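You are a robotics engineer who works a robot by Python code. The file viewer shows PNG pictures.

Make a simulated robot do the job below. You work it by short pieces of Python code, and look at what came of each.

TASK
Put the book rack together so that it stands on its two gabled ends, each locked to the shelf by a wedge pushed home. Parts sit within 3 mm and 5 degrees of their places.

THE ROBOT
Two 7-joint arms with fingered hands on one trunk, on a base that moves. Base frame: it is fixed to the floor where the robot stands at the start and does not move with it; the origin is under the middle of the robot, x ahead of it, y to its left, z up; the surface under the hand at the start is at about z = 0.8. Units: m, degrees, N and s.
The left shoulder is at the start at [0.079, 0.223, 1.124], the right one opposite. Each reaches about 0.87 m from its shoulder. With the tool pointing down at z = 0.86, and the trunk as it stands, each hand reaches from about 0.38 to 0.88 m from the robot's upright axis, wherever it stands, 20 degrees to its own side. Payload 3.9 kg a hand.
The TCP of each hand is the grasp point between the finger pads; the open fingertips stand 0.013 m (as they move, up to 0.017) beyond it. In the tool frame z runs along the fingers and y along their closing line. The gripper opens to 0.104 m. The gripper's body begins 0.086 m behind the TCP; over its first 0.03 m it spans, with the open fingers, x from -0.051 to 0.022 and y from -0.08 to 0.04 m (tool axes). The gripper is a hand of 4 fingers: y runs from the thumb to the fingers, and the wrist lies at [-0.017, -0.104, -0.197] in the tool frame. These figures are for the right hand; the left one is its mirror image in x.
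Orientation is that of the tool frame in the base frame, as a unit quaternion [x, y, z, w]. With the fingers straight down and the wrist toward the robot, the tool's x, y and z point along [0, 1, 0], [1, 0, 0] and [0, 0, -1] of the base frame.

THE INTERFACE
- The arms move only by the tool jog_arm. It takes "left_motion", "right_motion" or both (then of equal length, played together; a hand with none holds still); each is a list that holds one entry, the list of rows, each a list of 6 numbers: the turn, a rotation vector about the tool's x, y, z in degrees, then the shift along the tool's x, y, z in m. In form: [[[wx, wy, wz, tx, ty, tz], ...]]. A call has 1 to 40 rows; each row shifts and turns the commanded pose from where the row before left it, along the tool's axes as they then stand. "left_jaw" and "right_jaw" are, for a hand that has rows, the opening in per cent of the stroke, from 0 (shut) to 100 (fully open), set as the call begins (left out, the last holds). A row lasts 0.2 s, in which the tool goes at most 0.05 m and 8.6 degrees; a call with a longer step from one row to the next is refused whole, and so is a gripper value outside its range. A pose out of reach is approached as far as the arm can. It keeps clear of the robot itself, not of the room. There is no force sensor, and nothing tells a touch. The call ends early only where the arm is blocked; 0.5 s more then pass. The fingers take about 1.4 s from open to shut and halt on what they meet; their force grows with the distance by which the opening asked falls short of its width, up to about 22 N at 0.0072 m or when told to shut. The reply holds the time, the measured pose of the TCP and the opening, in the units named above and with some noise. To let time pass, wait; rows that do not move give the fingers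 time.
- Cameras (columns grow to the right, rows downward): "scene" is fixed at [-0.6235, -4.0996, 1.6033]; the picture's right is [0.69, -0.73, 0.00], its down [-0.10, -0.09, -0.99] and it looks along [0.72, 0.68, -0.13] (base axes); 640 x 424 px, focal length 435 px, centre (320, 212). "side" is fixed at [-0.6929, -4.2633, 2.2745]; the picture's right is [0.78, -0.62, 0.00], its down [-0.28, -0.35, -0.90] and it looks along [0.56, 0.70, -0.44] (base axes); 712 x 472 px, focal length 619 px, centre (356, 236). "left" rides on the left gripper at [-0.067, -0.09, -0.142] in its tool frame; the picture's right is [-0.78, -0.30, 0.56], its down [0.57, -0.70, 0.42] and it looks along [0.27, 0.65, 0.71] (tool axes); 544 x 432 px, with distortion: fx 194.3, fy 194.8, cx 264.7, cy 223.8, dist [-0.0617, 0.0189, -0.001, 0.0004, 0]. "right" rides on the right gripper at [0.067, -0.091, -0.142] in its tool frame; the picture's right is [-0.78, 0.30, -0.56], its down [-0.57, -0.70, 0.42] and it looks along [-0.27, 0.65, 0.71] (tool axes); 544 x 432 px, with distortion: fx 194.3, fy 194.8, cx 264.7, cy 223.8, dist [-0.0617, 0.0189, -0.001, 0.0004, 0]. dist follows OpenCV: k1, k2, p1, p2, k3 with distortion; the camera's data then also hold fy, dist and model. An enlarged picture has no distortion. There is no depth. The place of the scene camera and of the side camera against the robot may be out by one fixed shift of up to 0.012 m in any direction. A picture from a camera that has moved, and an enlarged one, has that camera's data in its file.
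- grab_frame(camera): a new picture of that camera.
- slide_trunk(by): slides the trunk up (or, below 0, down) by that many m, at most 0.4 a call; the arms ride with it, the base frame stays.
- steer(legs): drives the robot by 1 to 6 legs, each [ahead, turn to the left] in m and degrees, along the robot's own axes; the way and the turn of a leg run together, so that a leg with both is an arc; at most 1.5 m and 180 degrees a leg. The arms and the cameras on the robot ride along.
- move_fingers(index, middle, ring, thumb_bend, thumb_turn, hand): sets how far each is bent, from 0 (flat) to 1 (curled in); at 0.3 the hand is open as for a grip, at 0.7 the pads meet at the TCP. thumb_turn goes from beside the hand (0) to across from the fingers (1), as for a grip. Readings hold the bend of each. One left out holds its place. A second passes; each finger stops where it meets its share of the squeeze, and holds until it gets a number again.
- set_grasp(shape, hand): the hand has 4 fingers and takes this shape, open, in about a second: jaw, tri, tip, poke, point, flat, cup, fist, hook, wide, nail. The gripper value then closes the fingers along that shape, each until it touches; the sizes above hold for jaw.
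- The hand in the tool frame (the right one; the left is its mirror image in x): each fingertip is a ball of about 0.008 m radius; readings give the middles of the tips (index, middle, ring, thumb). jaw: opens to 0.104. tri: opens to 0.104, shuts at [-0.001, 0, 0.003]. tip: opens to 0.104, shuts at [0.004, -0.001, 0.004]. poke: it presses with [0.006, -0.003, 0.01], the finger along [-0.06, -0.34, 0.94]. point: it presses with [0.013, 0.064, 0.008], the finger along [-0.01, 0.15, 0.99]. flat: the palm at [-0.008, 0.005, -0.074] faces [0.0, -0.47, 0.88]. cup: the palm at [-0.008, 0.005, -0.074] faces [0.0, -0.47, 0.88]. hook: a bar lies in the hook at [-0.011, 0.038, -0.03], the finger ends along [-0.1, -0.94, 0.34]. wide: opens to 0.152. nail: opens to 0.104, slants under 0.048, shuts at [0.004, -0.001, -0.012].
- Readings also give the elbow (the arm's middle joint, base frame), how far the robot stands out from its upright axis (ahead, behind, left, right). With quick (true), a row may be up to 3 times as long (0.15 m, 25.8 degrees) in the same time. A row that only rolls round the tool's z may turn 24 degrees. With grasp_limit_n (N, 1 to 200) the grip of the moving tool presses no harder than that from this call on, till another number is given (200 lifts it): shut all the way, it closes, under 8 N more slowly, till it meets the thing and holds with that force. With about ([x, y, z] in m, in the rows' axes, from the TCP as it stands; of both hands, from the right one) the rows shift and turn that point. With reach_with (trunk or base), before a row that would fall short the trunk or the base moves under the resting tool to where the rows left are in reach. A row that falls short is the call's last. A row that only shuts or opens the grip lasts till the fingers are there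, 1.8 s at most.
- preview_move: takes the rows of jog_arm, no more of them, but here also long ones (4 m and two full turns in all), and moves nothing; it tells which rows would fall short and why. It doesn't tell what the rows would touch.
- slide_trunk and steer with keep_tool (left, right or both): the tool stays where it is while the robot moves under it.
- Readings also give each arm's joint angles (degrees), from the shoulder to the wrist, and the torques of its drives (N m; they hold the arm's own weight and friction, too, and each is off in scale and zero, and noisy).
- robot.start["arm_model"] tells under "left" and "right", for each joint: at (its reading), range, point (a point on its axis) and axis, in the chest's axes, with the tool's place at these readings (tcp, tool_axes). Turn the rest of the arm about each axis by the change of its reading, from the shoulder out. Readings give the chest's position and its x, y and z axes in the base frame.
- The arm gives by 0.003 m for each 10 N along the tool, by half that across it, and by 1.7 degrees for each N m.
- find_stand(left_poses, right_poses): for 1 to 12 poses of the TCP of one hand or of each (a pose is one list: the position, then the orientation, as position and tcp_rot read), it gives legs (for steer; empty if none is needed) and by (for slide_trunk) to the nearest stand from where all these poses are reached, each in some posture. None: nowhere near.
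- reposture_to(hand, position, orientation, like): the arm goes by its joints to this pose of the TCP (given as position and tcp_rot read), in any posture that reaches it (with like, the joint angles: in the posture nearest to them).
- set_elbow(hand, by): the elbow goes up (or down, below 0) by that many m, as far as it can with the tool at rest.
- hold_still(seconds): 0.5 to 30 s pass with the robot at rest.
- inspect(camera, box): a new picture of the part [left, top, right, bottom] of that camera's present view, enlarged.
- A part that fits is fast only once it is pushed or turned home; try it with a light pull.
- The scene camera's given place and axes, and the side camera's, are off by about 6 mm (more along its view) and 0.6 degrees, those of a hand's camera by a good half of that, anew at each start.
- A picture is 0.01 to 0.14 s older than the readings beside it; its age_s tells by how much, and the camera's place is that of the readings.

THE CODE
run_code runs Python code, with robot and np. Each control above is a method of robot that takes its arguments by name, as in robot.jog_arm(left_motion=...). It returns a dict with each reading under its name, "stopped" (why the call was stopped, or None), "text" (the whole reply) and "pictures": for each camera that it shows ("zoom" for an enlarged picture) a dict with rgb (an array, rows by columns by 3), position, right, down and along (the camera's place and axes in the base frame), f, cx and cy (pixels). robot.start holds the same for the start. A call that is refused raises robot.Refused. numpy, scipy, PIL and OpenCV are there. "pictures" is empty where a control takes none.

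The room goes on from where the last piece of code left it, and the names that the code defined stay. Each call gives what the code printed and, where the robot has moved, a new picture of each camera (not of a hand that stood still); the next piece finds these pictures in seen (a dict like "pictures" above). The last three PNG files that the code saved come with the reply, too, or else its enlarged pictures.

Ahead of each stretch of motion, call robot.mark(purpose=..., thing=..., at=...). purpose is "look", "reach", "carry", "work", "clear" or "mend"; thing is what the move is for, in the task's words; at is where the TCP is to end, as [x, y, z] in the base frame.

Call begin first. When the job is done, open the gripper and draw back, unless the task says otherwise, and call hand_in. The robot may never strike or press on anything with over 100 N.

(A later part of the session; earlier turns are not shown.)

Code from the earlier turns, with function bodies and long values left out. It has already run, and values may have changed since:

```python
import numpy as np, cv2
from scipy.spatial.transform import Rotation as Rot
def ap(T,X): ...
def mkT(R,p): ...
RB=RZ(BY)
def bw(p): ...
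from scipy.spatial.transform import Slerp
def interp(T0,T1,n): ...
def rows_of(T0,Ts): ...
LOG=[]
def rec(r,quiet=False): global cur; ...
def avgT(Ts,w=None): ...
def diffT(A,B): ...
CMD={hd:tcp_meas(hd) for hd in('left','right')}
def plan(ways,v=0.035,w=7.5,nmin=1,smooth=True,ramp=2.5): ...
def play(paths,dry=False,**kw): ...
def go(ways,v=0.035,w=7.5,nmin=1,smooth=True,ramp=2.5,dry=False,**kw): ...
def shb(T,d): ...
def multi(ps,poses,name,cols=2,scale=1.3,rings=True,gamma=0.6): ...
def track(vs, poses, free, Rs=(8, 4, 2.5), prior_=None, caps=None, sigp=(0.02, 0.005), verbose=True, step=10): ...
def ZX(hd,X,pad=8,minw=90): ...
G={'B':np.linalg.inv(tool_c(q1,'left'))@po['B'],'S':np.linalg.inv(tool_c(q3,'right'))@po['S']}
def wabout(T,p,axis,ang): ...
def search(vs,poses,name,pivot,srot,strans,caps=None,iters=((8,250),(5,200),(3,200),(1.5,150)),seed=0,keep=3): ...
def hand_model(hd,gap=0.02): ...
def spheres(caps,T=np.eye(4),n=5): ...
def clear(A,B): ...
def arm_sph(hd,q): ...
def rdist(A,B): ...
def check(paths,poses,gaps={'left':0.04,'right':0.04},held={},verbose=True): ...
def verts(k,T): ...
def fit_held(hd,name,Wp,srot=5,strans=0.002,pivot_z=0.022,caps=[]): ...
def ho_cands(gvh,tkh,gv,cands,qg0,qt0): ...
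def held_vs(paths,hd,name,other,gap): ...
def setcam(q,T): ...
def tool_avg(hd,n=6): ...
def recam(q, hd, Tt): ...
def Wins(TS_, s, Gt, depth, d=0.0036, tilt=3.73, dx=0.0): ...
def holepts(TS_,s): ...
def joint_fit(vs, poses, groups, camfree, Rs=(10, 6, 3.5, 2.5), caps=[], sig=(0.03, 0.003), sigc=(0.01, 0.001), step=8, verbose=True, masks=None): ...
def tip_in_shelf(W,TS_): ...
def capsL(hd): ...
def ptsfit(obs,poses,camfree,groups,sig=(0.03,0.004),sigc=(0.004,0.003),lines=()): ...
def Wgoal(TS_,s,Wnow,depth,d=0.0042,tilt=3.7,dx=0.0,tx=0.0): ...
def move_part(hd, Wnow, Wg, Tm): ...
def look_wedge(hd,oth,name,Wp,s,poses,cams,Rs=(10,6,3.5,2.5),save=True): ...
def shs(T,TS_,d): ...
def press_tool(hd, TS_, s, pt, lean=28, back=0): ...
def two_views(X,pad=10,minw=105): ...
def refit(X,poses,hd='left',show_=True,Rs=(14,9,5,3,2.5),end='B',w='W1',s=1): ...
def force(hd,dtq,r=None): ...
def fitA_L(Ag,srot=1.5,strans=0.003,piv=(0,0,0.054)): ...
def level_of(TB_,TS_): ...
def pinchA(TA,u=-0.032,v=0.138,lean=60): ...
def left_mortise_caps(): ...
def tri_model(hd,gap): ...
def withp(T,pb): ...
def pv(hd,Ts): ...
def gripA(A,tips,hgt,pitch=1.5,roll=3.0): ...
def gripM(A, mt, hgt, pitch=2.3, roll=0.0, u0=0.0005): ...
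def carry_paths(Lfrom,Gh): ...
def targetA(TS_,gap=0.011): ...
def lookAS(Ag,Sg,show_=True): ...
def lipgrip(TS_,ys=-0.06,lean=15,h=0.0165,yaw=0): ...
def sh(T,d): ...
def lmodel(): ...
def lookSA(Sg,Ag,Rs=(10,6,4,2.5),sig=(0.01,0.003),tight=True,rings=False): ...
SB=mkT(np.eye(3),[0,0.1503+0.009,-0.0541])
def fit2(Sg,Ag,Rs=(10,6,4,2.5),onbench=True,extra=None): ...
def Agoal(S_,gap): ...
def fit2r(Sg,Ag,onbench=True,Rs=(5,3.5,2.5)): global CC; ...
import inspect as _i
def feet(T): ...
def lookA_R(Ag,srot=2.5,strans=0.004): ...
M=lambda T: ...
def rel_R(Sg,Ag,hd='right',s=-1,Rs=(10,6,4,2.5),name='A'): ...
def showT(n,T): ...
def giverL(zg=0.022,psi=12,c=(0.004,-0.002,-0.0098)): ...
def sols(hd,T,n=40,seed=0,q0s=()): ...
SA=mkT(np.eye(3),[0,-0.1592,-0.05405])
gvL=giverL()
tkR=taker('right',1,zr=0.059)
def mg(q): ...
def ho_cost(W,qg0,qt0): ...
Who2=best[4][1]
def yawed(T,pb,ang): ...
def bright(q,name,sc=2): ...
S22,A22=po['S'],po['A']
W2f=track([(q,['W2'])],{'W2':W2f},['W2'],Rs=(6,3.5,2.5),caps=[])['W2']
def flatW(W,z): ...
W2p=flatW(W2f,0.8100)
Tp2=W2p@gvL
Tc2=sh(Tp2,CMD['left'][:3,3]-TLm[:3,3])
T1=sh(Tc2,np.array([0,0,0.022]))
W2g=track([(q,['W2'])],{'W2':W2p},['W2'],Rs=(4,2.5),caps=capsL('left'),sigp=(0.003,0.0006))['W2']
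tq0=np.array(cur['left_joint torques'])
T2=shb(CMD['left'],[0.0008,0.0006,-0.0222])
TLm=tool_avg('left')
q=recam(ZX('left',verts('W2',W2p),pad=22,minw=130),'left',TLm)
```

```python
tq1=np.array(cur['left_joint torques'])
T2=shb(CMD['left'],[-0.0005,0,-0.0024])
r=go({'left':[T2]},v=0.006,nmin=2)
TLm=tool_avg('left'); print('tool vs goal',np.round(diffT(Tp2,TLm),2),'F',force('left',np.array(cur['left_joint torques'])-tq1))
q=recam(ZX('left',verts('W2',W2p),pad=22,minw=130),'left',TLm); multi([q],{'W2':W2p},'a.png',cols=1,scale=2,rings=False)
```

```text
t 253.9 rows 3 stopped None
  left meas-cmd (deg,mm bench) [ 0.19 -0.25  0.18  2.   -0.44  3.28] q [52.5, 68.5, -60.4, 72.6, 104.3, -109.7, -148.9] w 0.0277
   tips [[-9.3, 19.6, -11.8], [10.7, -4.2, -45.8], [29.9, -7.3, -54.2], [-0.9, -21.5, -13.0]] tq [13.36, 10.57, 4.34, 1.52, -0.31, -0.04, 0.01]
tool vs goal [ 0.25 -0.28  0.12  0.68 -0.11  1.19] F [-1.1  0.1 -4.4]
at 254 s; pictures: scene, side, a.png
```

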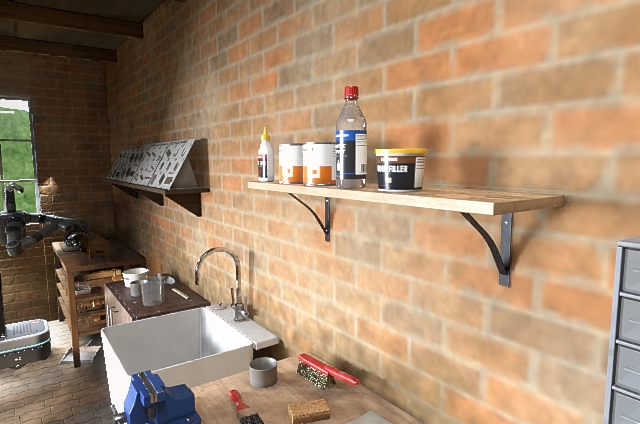

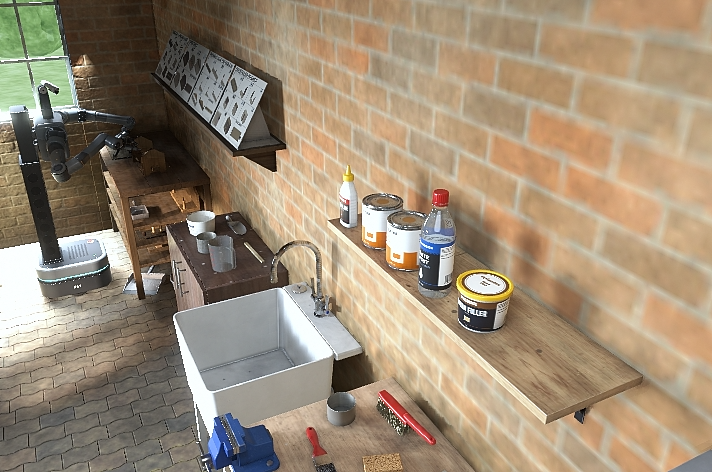

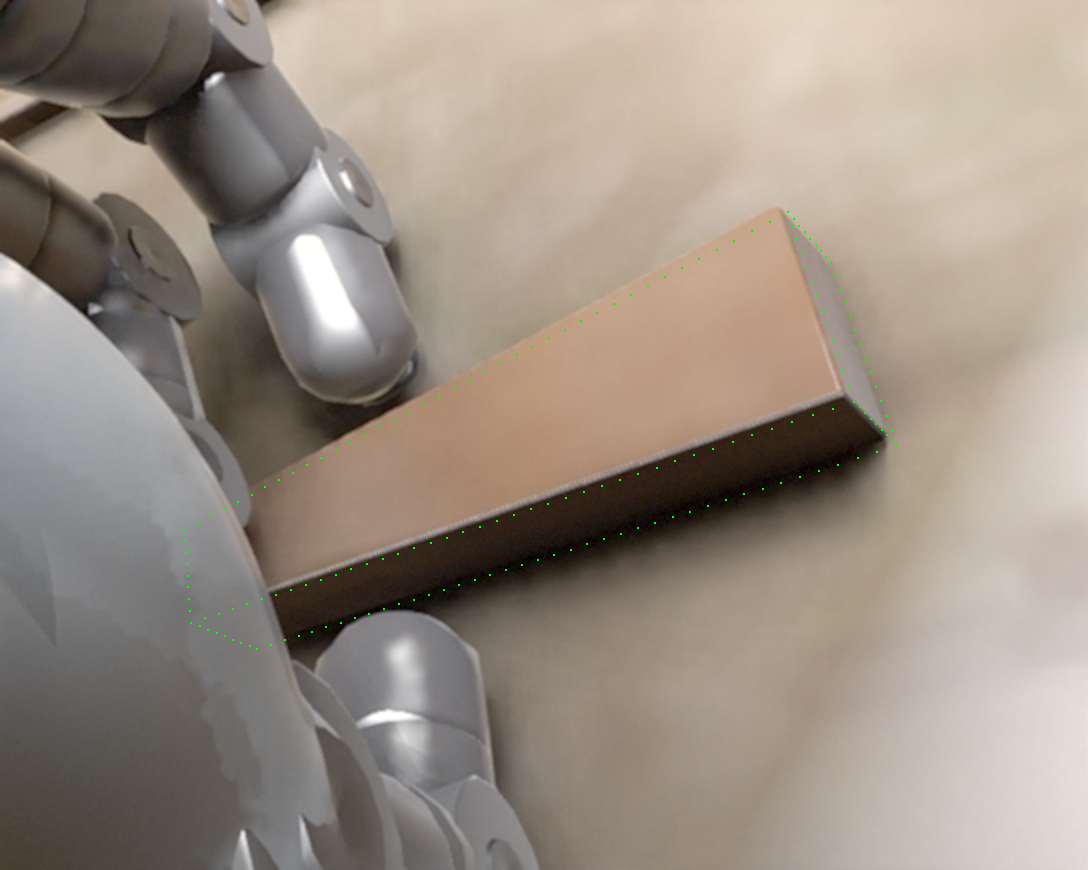

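```python
r=play({'left':[CMD['left']]},left_jaw=0,grasp_limit_n=6)
q=ZX('left',verts('W2',W2p),pad=22,minw=130); multi([q],None,'b.png',cols=1,scale=1.5,rings=False)
T0=CMD['left']; zs=[0.0015,0.003,0.004,0.005,0.008,0.014,0.022,0.029,0.033]
print(pv('left',[sh(T0,np.array([0,0,z])) for z in zs]))
```

```text
t 254.6 rows 1 stopped None
  left meas-cmd (deg,mm bench) [ 0.08 -0.13  0.21  0.77 -0.17  3.07] q [52.5, 68.6, -60.4, 72.6, 104.3, -109.8, -148.9] w 0.0192
   tips [[-8.0, 14.0, -12.6], [10.7, -4.2, -45.8], [29.9, -7.3, -54.2], [-1.5, -17.5, -13.7]] tq [14.04, 10.94, 4.78, 1.88, -0.46, 0.31, -0.01]
every row is in reach
at 255 s; pictures: scene, left, side, b.png
```

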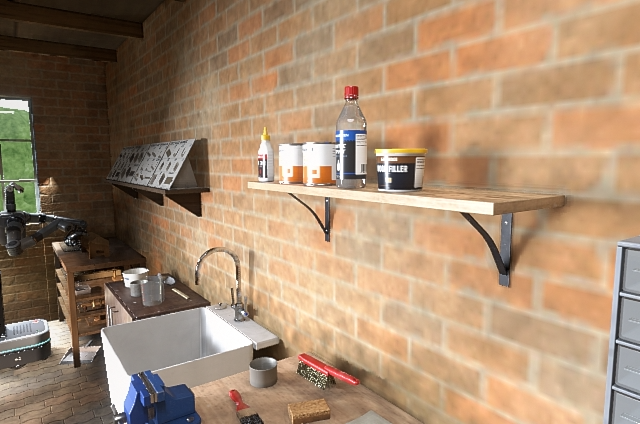

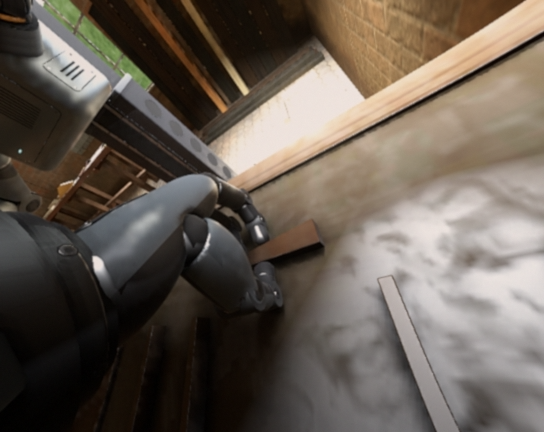

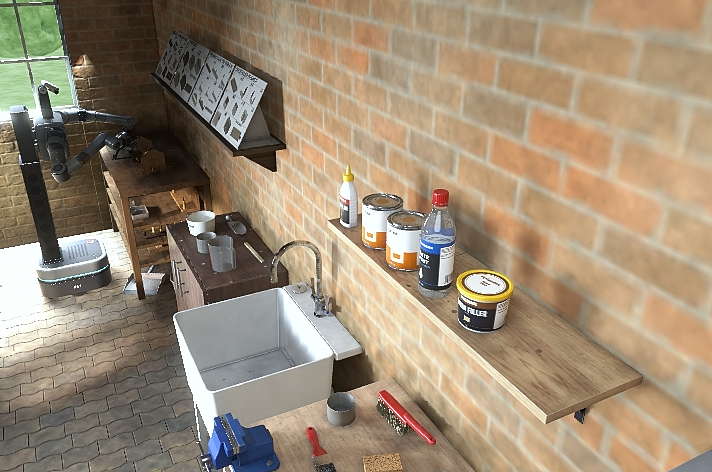

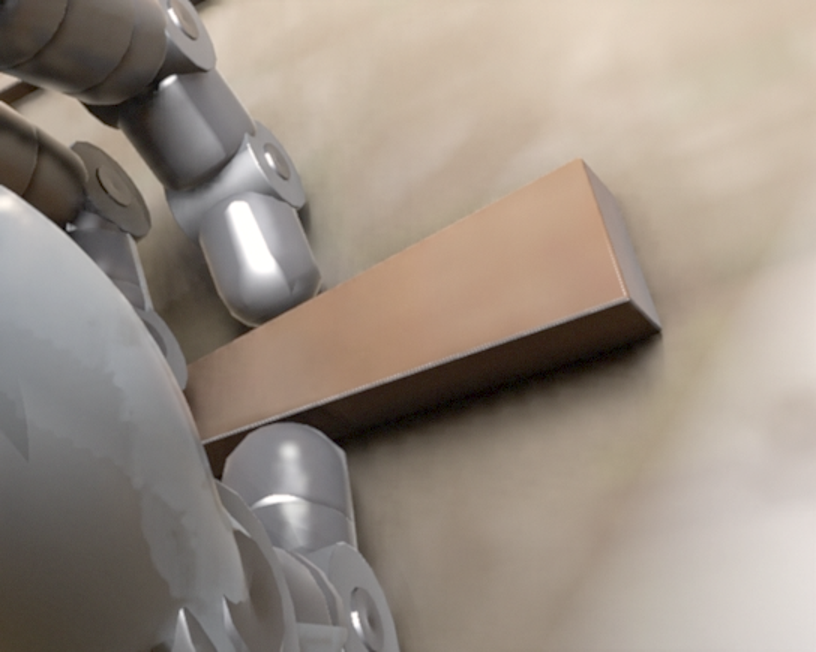

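```python
r=play({'left':[sh(T0,np.array([0,0,z])) for z in(0.001,0.002,0.0026,0.0026,0.0026)]})
q=ZX('left',verts('W2',W2p),pad=22,minw=130); multi([q],None,'b.png',cols=1,scale=1.5,rings=False)
```

```text
t 256.1 rows 5 stopped None
  left meas-cmd (deg,mm bench) [ 0.18 -0.12  0.15  1.72 -0.32  0.69] q [52.5, 68.5, -60.4, 72.8, 104.3, -109.8, -148.7] w 0.0104
   tips [[-8.2, 9.6, -12.8], [11.5, -2.7, -54.0], [30.5, -5.7, -62.1], [-0.1, -15.1, -14.1]] tq [15.94, 10.73, 5.5, 2.11, -0.41, -0.24, 0.02]
at 256 s; pictures: scene, left, side, b.png
```

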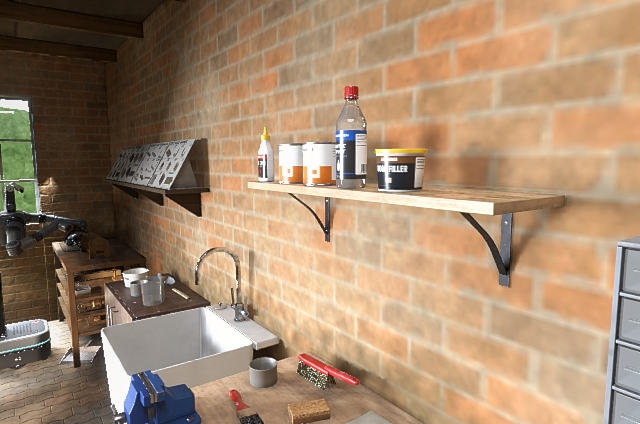

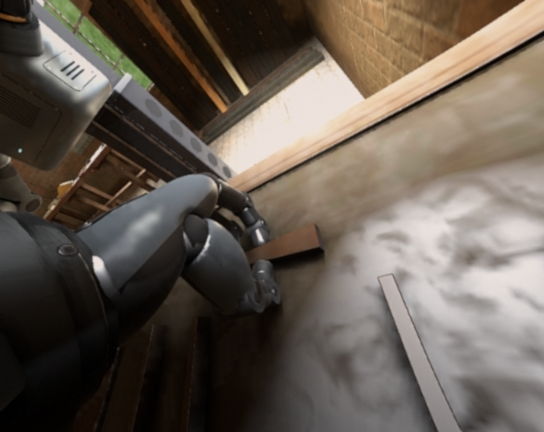

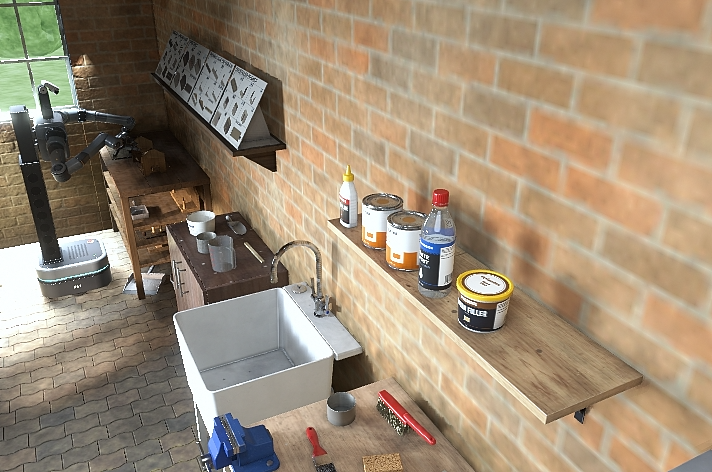

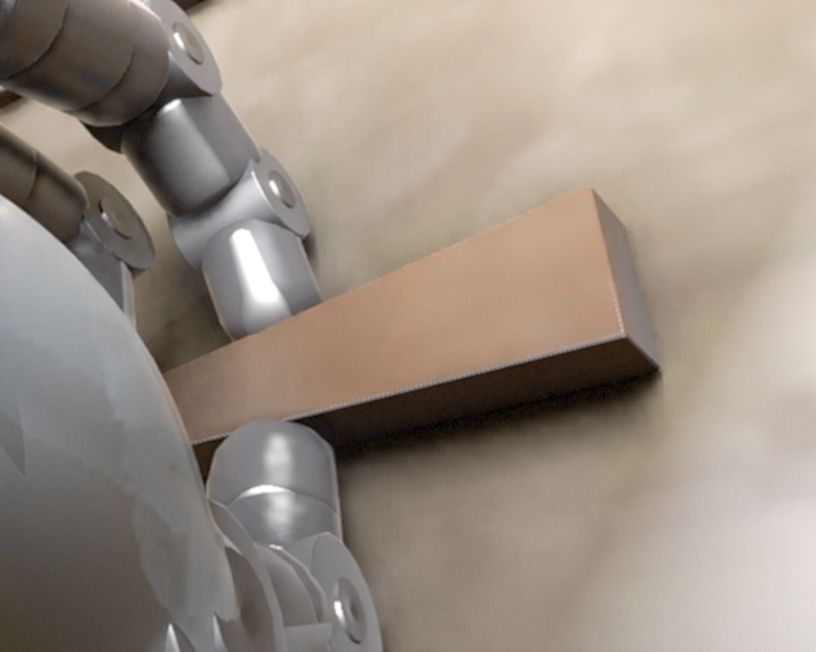

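```python
T0=CMD['left']; T1=sh(T0,np.array([0,0,0.012])); T2=sh(T0,np.array([0,0,0.042])); T2=wabout(T2,T2[:3,3],RB[:,1],-5)
robot.mark(purpose='carry',thing='second wedge',at=T2[:3,3].tolist())
r=go({'left':[T1,T2]},v=0.008,w=3)
TLm=tool_avg('left'); Wp=TLm@np.linalg.inv(giverL(psi=16))
q,W2h,GW=fit_held('left','W2',Wp,caps=capsL('left')); multi([q],{'W2':W2h},'a.png',cols=1,scale=2,rings=False)
print(np.round(np.linalg.inv(GW),4)); print('tips in wedge',np.round(ap(np.linalg.inv(GW),np.array(cur['left_fingertips'])[[0,3]])*1000,1))
```

```text
t 258.2 rows 8 stopped None
  left meas-cmd (deg,mm bench) [ 0.17 -0.05  0.11  0.34 -2.22  0.98] q [51.7, 75.7, -56.9, 82.3, 106.5, -107.7, -145.9] w 0.0104
   tips [[-8.2, 9.6, -12.8], [11.2, -2.3, -56.5], [29.6, -4.7, -64.3], [-0.1, -15.1, -14.1]] tq [15.21, 11.66, 6.64, 1.9, -0.46, -0.36, 0.08]
search W2 [32.4, 32.3, 32.2] of 47 [ 0.1  0.2 -0.4 -0.  -0.2 -0.6]
track n 92 inl 90 med 0.12
   W2 moved [-0.    0.29  0.15 -0.64  0.78 -0.45] sd [0.22 0.13 0.18 0.16 0.27 0.06]
[[ 0.2843 -0.9587 -0.0042 -0.0003]
 [-0.0001 -0.0044  1.      0.0092]
 [-0.9587 -0.2843 -0.0013  0.0186]
 [ 0.      0.      0.      1.    ]]
tips in wedge [[-11.7  -3.7  23.7]
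 [ 14.3  -4.9  23. ]]
at 258 s; pictures: scene, left, side, a.png
```

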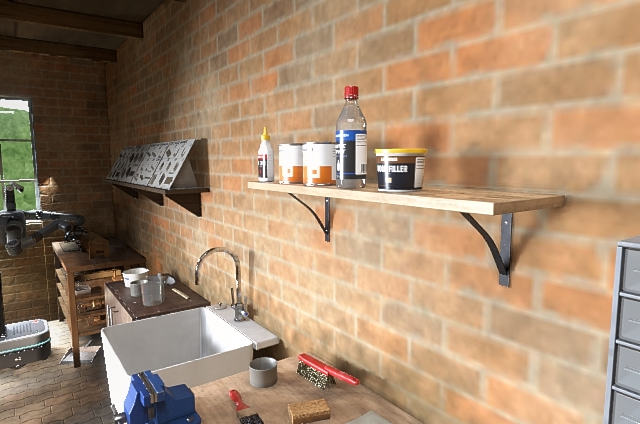

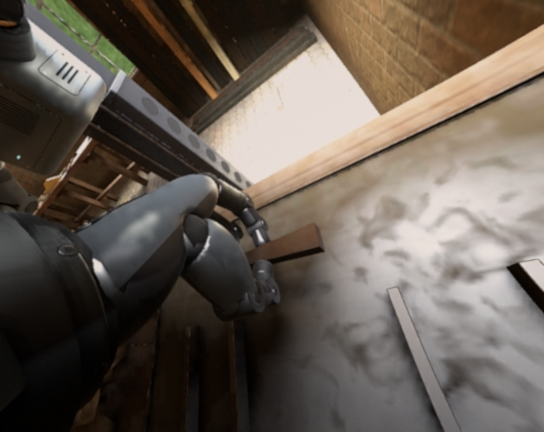

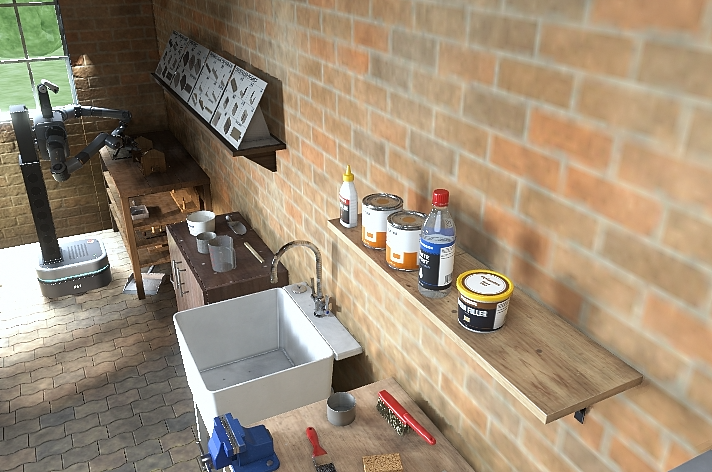

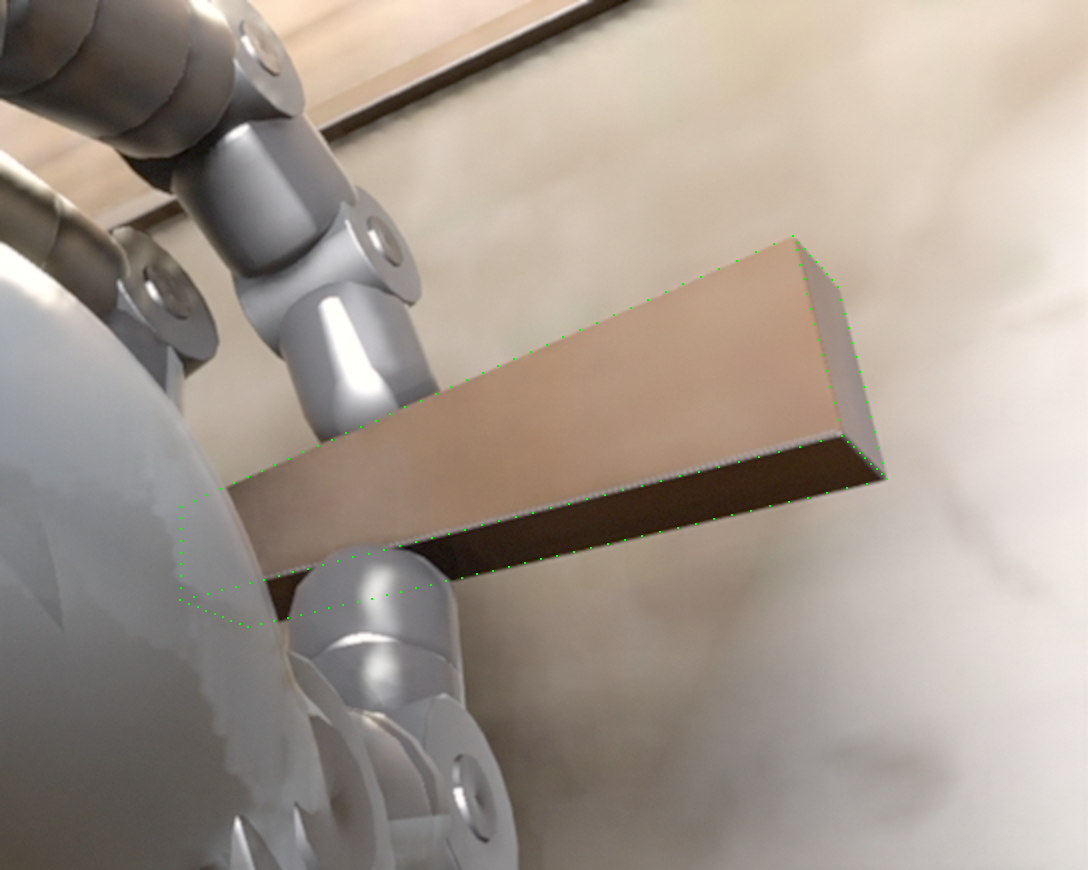

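```python
G['W2']=GW; RACK={'S':S22,'A':S22@SA,'B':S22@SB}
TLho2=Who2@np.linalg.inv(GW); TRho2=Who2@tkR; TRsb2=TRho2@mkT(np.eye(3),[0,0,-0.06])
showT('TLho',TLho2); showT('TRho',TRho2); showT('TRsb',TRsb2)
def slerpT(A,B,u,pb): 
    R=Slerp([0,1],Rot.from_matrix([A[:3,:3],B[:3,:3]]))(u).as_matrix(); return mkT(R,bw(pb))
Lw=[slerpT(CMD['left'],TLho2,0.25,[0.63,0.43,0.97]),slerpT(CMD['left'],TLho2,0.55,[0.68,0.27,1.09]),slerpT(CMD['left'],TLho2,0.85,[0.71,0.08,1.09]),TLho2]
Rw=[slerpT(CMD['right'],TRsb2,0.4,[0.68,-0.24,1.09]),slerpT(CMD['right'],TRsb2,0.8,[0.72,-0.16,1.12]),TRsb2]
pth=plan({'left':Lw,'right':Rw},v=0.036,w=7.5); check(pth,RACK,gaps={'left':0.012,'right':0.04},held={'left':'W2'})
print(held_vs(pth,'left','W2','right',0.04))
print(robot.preview_move(**{hd+'_motion':[rows_of(CMD[hd],pth[hd])] for hd in pth})['text'][:700])
```

```text
TLho p [ 729.8  -60.7 1018.4] x [-0.05 -0.64 -0.77] y [-0.1   0.77 -0.63] z [ 0.99  0.05 -0.1 ]
TRho p [ 724.   -46.7 1059.8] x [0.02 0.8  0.6 ] y [ 0.99  0.04 -0.1 ] z [-0.1   0.6  -0.79]
TRsb p [ 730.1  -82.7 1107.5] x [0.02 0.8  0.6 ] y [ 0.99  0.04 -0.1 ] z [-0.1   0.6  -0.79]
L hand, arm, low [held, low] | R hand, arm, low [held, low] | between (mm)
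[[259 294  31 276  52  71 254 140 334]
 [259 289  48 272  71  75 257 148 334]
 [253 282  74 265 102  82 262 161 334]
 [246 277 100 259 132  88 268 175 334]
 [239 273 123 254 160  94 273 189 334]
 [232 271 146 250 187  99 279 203 333]
 [223 270 168 239 211 104 284 217 333]
 [210 271 188 221 233 109 289 232 333]
 [191 273 206 203 253 114 293 245 332]
 [171 273 219 184 269 118 295 257 331]
 [147 271 227 165 278 122 296 268 331]
 [119 262 225 141 279 123 296 270 318]
 [ 92 256 223 121 277 123 294 271 277]
 [ 67 251 221 106 276 122 292 272 239]
 [ 50 248 219 100 275 123 290 273 190]
 [ 45 245 218 101 274 125 286 273 142]
 [ 51 242 216 111 274 127 283 272 104]
 [ 65 238 211 126 269 129 279 271  78]
 [ 83 219 198 140 255 131 272 269  70]
 [104 192 180 156 237 126 263 267  58]
 [ 93 164 160 128 217 123 252 264  32]
 [ 81 147 147 109 204 123 246 262  31]
 [ 77 142 143 102 200 123 244 262  34]]
end q {'left': array([  99.,   13.,  -94.,   88.,   49., -108., -113.]), 'right': array([ 61.,  64., -34., 108.,  84., -68.,  66.])}
[644. 640. 631. 620. 606. 588. 566. 543. 518. 490. 458. 423. 384. 345. 304. 260. 218. 176. 138. 101.  62.  43.  39.]
every row is in reach
left fingertips at the last pose, as now bent (base frame): [[0.696, -0.186, 1.019], [0.648, -0.201, 1.017], [0.638, -0.214, 1.005], [0.691, -0.21, 1.029]]
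right fingertips at the last pose, as now bent (base frame): [[0.735, -0.218, 1.107], [0.732, -0.234, 1.095], [0.689, -0.278, 1.133], [0.668, -0.216, 1.109]]
at 258 s; pictures: scene, side
```

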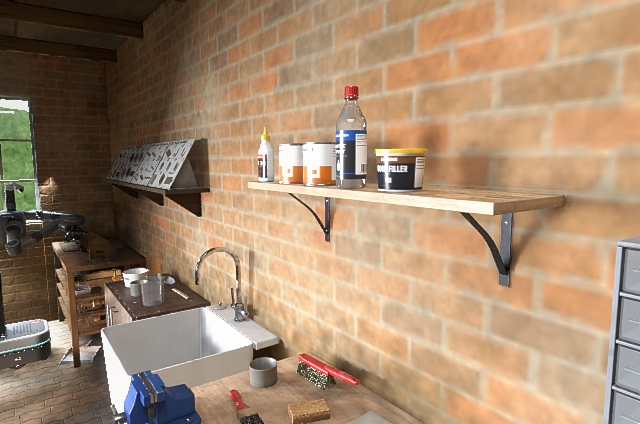

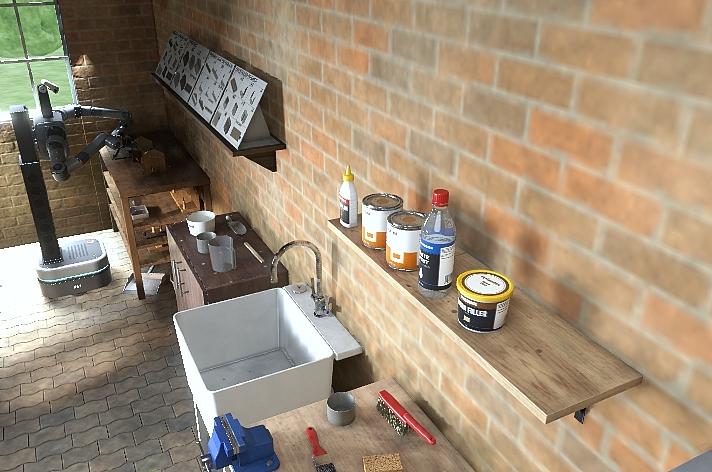

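```python
HLn=hand_model('left',0.012)
for d in(0.06,0.04,0.02,0.0):
    T=TRho2@mkT(np.eye(3),[0,0,-d]); print(d,clear(spheres(HLn,TLho2),spheres(tri_model('right',0.035),T)),clear(arm_sph('left',np.array([99,13,-94,88,49,-108,-113.])),spheres(tri_model('right',0.035),T)))
robot.mark(purpose='carry',thing='second wedge (to the right hand)',at=TLho2[:3,3].tolist())
r=play(pth,right_jaw=38)
```

```text
0.06 (0.0349, 12, 14) (0.0963, 3, 15)
0.04 (0.0219, 12, 14) (0.0804, 3, 16)
0.02 (0.0148, 12, 14) (0.0648, 3, 16)
0.0 (0.0087, 13, 9) (0.0503, 3, 16)
t 263.3 rows 23 stopped None
  left meas-cmd (deg,mm bench) [-0.15 -0.09 -0.08  1.44 -2.23 -0.43] q [110.6, 11.3, -104.8, 88.1, 62.8, -98.8, -106.1] w 0.0105
   tips [[-8.1, 10.3, -13.5], [11.0, -2.1, -57.7], [30.5, -3.5, -65.0], [0.1, -16.7, -14.4]] tq [16.84, 9.72, 4.8, -2.03, -1.19, -0.44, -0.07]
  right meas-cmd (deg,mm bench) [-0.02  0.05  0.12  1.94 -2.7   1.22] q [60.2, 63.7, -32.6, 107.6, 83.9, -69.1, 65.1] w 0.0395
   tips [[8.6, 27.6, 3.6], [-11.1, 28.5, 3.8], [-30.2, -6.9, -54.4], [0.2, -28.0, 2.7]] tq [15.21, 6.44, 8.67, 0.56, -0.93, 0.81, -0.06]
at 263 s; pictures: scene, right, left, side
```

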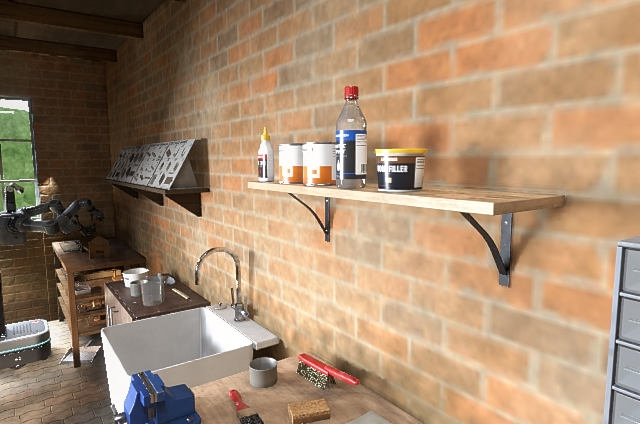

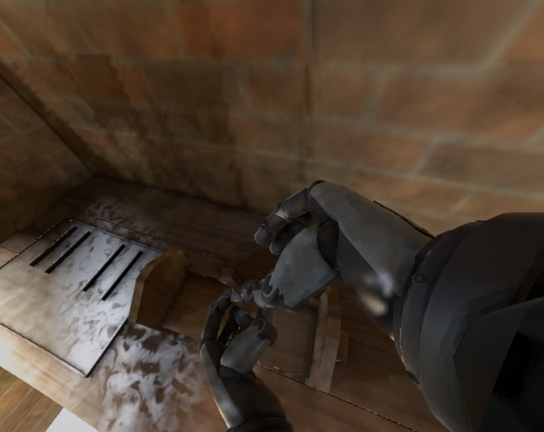

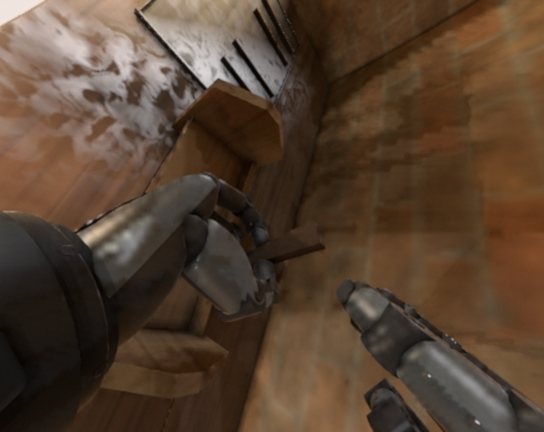

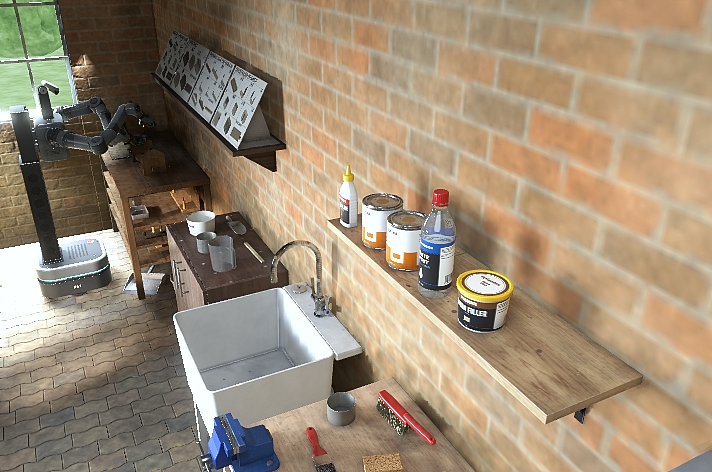

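```python
TLm=tool_avg('left'); TRm=tool_avg('right')
q,W2h,GW=fit_held('left','W2',TLm@G['W2'],srot=2,caps=capsL('left')); G['W2']=GW; W2h=TLm@GW
print(np.round(np.linalg.inv(GW),4))
tipsR=ap(TRm,np.array(cur['right_fingertips']))
ql=recam(ZX('left',np.r_[verts('W2',W2h),tipsR[[0,1,3]]],pad=20,minw=130),'left',TLm)
qr=recam(ZX('right',verts('W2',W2h),pad=25,minw=110),'right',TRm)
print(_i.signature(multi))
multi([ql,qr],{'W2':W2h},'a.png',cols=2,scale=1.6,rings=True)
print('R tool vs goal',np.round(np.linalg.inv(W2h@tkR)@TRm,4))
```

```text
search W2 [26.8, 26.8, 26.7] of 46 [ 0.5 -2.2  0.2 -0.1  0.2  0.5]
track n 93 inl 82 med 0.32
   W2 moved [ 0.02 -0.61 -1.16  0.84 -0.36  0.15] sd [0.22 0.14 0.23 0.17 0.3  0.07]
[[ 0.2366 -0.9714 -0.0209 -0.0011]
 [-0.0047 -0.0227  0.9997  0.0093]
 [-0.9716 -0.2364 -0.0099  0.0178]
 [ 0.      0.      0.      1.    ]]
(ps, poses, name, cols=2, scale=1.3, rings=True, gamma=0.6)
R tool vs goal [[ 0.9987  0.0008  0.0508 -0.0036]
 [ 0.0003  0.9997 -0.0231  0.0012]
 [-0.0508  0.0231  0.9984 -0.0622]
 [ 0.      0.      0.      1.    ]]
at 263 s; pictures: a.png
```

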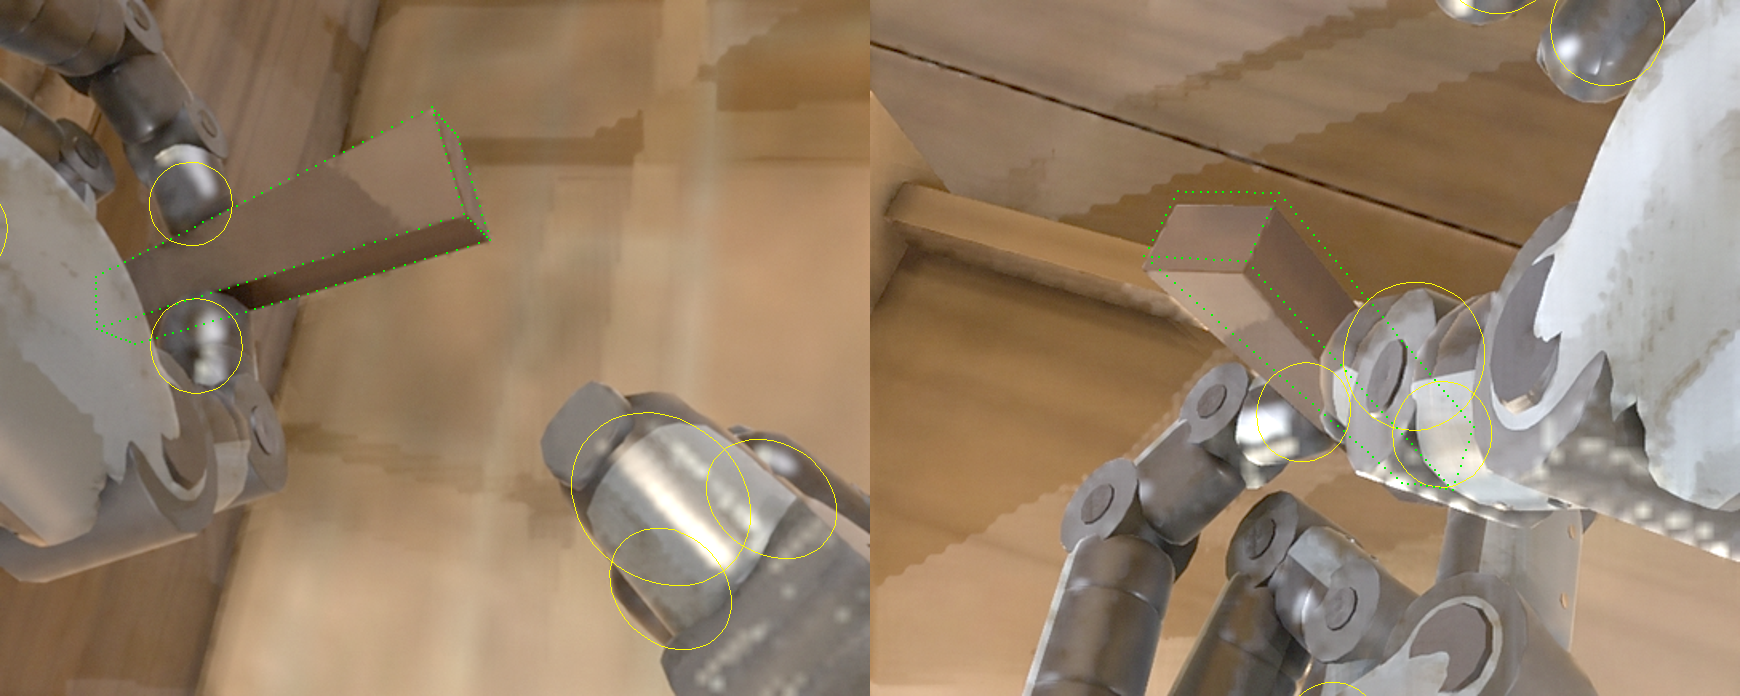

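```python
cp=capsL('left')+capsL('right')
WR_=search([qr],{'W2':W2h},'W2',np.array([0,0,0.06]),0.7,0.002,caps=cp)
W2b=track([(ql,['W2']),(qr,['W2'])],{'W2':interp(W2h,WR_,0.5) if False else avgT([W2h,WR_])},['W2'],Rs=(10,6,3.5,2.5),caps=cp,sigp=(0.01,0.004))['W2']
for n,W in(('L',W2h),('R',WR_),('both',W2b)): print(n,'grip point in R tool (mm)',np.round(ap(np.linalg.inv(TRm)@W,[[0,0,0.059]])*1000,1),np.round(np.degrees(Rot.from_matrix((np.linalg.inv(TRm)@W@tkR)[:3,:3]).as_rotvec()),1))
multi([ql,qr],{'W2':W2b},'a.png',cols=2,scale=1.6,rings=False)
print('first handover: L closed width',LOG[41]['left_gripper_width'],LOG[41]['left_fingertips'],LOG[40]['left_fingertips'])
print(clear(spheres(tri_model('left',0.012),TLm),spheres(tri_model('right',0.03),W2b@tkR)))
```

```text
search W2 [22.7, 21.5, 19.2] of 47 [-0.   0.   0.1 -0.5 -1.6 -0.2]
track n 114 inl 88 med 0.52
   W2 moved [-0.42 -0.74 -0.27  2.33 -2.41  0.74] sd [0.13 0.16 0.23 0.18 0.14 0.05]
L grip point in R tool (mm) [[-0.7  0.3 65.7]] [-1.3 -2.9  0. ]
R grip point in R tool (mm) [[-0.7 -1.2 66.3]] [-1.2 -2.9 -0. ]
both grip point in R tool (mm) [[-0.7 -2.5 64.3]] [-1.3 -3.6  0.5]
first handover: L closed width 0.0076 [[-0.0072, 0.0112, 0.0038], [0.0095, 0.0116, 0.0034], [0.0306, -0.0071, -0.0605], [0.0001, -0.0098, 0.0022]] [[-0.0085, 0.022, 0.004], [0.0104, 0.0226, 0.0039], [0.0307, -0.0072, -0.0536], [0.0004, -0.0239, 0.0033]]
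(0.0102, 13, 9)
at 263 s; pictures: a.png
```

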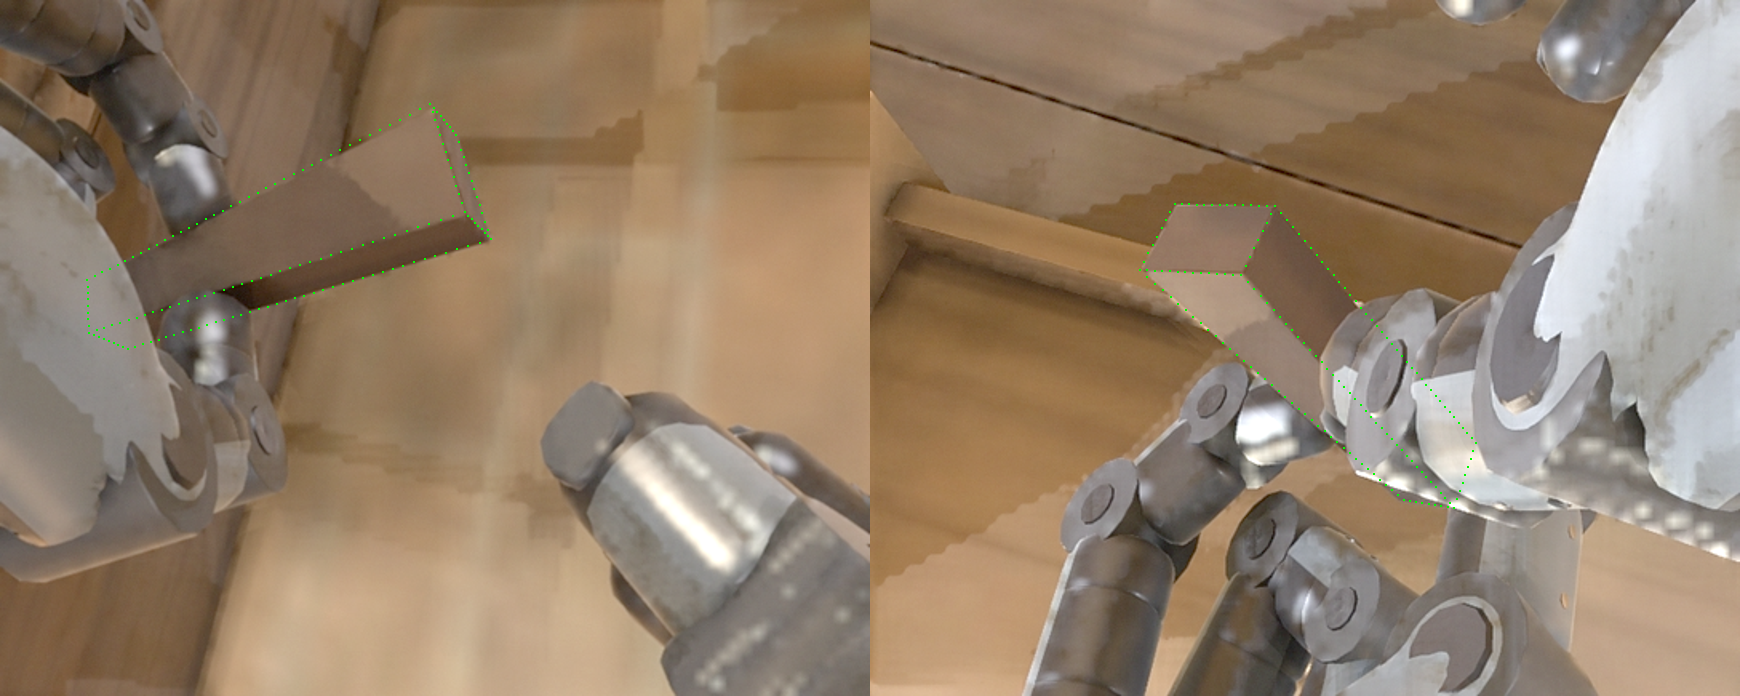

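```python
Wm=avgT([W2b,W2b,WR_]); Tg_=Wm@tkR@mkT(np.eye(3),[0,0.0012,0])
Tcm=Tg_@np.linalg.inv(TRm)@CMD['right']; Tcm=sh(Tcm,np.zeros(3))
robot.mark(purpose='reach',thing='second wedge (take it by the head)',at=Tcm[:3,3].tolist())
r=go({'right':[Tcm@mkT(np.eye(3),[0,0,-0.025]),Tcm]},v=0.014,w=3,right_jaw=29)
TLm=tool_avg('left'); TRm=tool_avg('right')
ql=recam(ZX('left',verts('W2',Wm),pad=25,minw=130),'left',TLm); qr=recam(ZX('right',verts('W2',Wm),pad=25,minw=110),'right',TRm)
cp=capsL('left')+capsL('right')
W2c=track([(ql,['W2']),(qr,['W2'])],{'W2':Wm},['W2'],Rs=(8,5,3.5,2.5),caps=cp,sigp=(0.008,0.002))['W2']
print('grip point in R tool (mm)',np.round(ap(np.linalg.inv(TRm)@W2c,[[0,0,0.059]])*1000,1),np.round(np.degrees(Rot.from_matrix((np.linalg.inv(TRm)@W2c@tkR)[:3,:3]).as_rotvec()),1))
print('R tips in wedge',np.round(ap(np.linalg.inv(W2c)@TRm,np.array(cur['right_fingertips'])[[0,1,3]])*1000,1))
multi([ql,qr],{'W2':W2c},'a.png',cols=2,scale=1.6,rings=False)
```

```text
t 265.3 rows 7 stopped None
  right meas-cmd (deg,mm bench) [ 0.04  0.3   0.32  0.55 -2.83  0.69] q [58.6, 60.4, -38.7, 112.5, 73.4, -67.0, 71.5] w 0.0284
   tips [[8.9, 23.0, 5.0], [-10.3, 23.1, 3.3], [-30.2, -6.9, -54.4], [-0.2, -24.0, 3.0]] tq [15.59, 6.09, 9.4, 0.31, -0.88, 0.77, 0.02]
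track n 71 inl 52 med 0.51
   W2 moved [ 0.65 -0.28  0.1   0.92 -0.18  1.04] sd [0.25 0.19 0.26 0.21 0.32 0.08]
grip point in R tool (mm) [[ 0.1 -0.4  2.3]] [-0.7 -0.3 -0.6]
R tips in wedge [[ -6.8  23.5  65. ]
 [  4.2  23.4  49.2]
 [ -0.3 -23.6  58.8]]
at 265 s; pictures: scene, right, side, a.png
```

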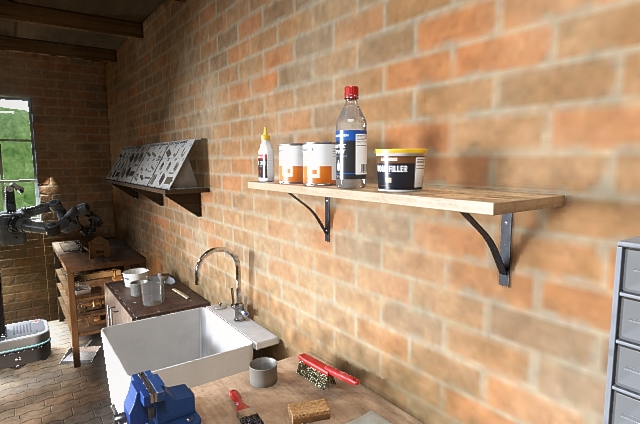

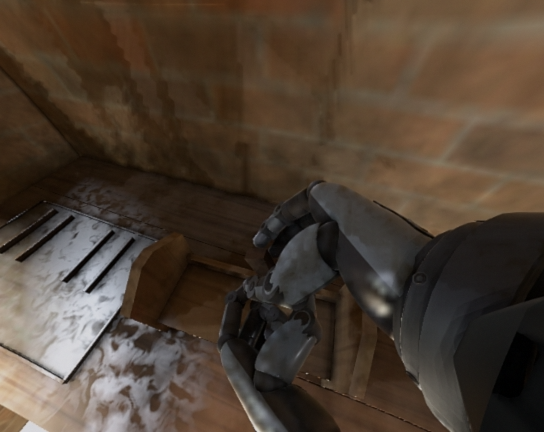

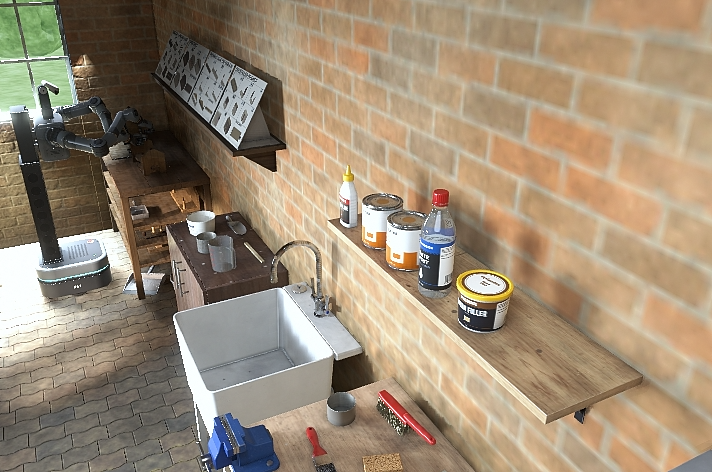

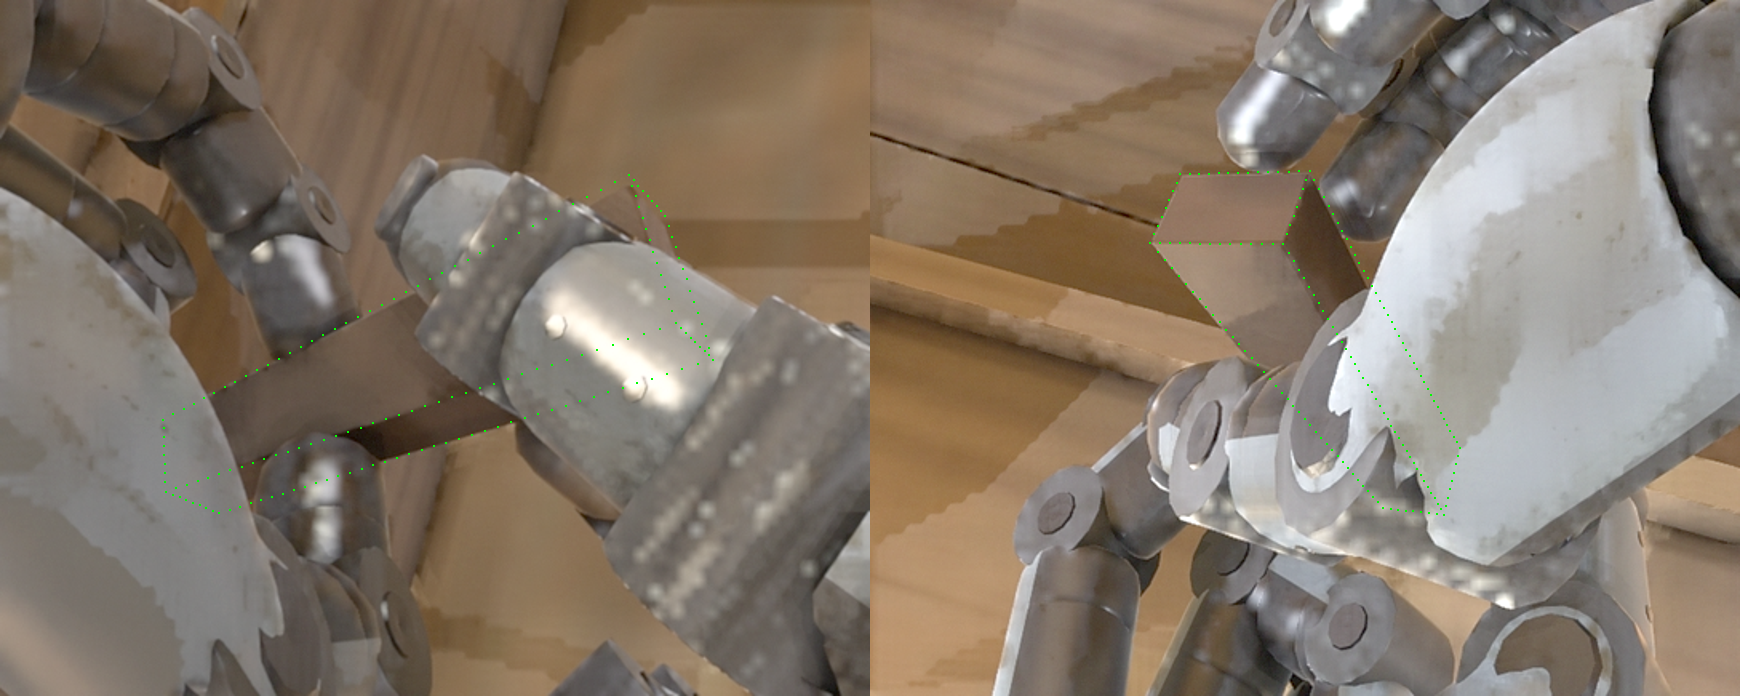

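```python
r=play({'right':[CMD['right']]*7},right_jaw=0,grasp_limit_n=14)
TLm=tool_avg('left'); TRm=tool_avg('right')
ql=recam(ZX('left',verts('W2',Wm),pad=25,minw=130),'left',TLm); qr=recam(ZX('right',verts('W2',Wm),pad=25,minw=110),'right',TRm)
multi([ql,qr],{'W2':W2c},'a.png',cols=2,scale=1.6,rings=False); print(cur['left_gripper_width'],cur['left_fingertips'])
```

```text
t 267.8 rows 7 stopped None
  right meas-cmd (deg,mm bench) [ 0.03  0.26  0.31  0.9  -3.07  0.88] q [58.6, 60.5, -38.7, 112.5, 73.3, -66.9, 71.5] w 0.0075
   tips [[8.3, 10.6, 4.2], [-10.9, 11.8, 4.3], [-29.7, -5.1, -63.9], [-0.3, -12.9, 2.7]] tq [15.45, 5.77, 9.15, 1.13, -0.8, 0.77, 0.02]
0.0106 [[-0.0081, 0.0103, -0.0135], [0.011, -0.0021, -0.0577], [0.0305, -0.0035, -0.065], [0.0001, -0.0167, -0.0144]]
at 268 s; pictures: scene, right, side, a.png
```

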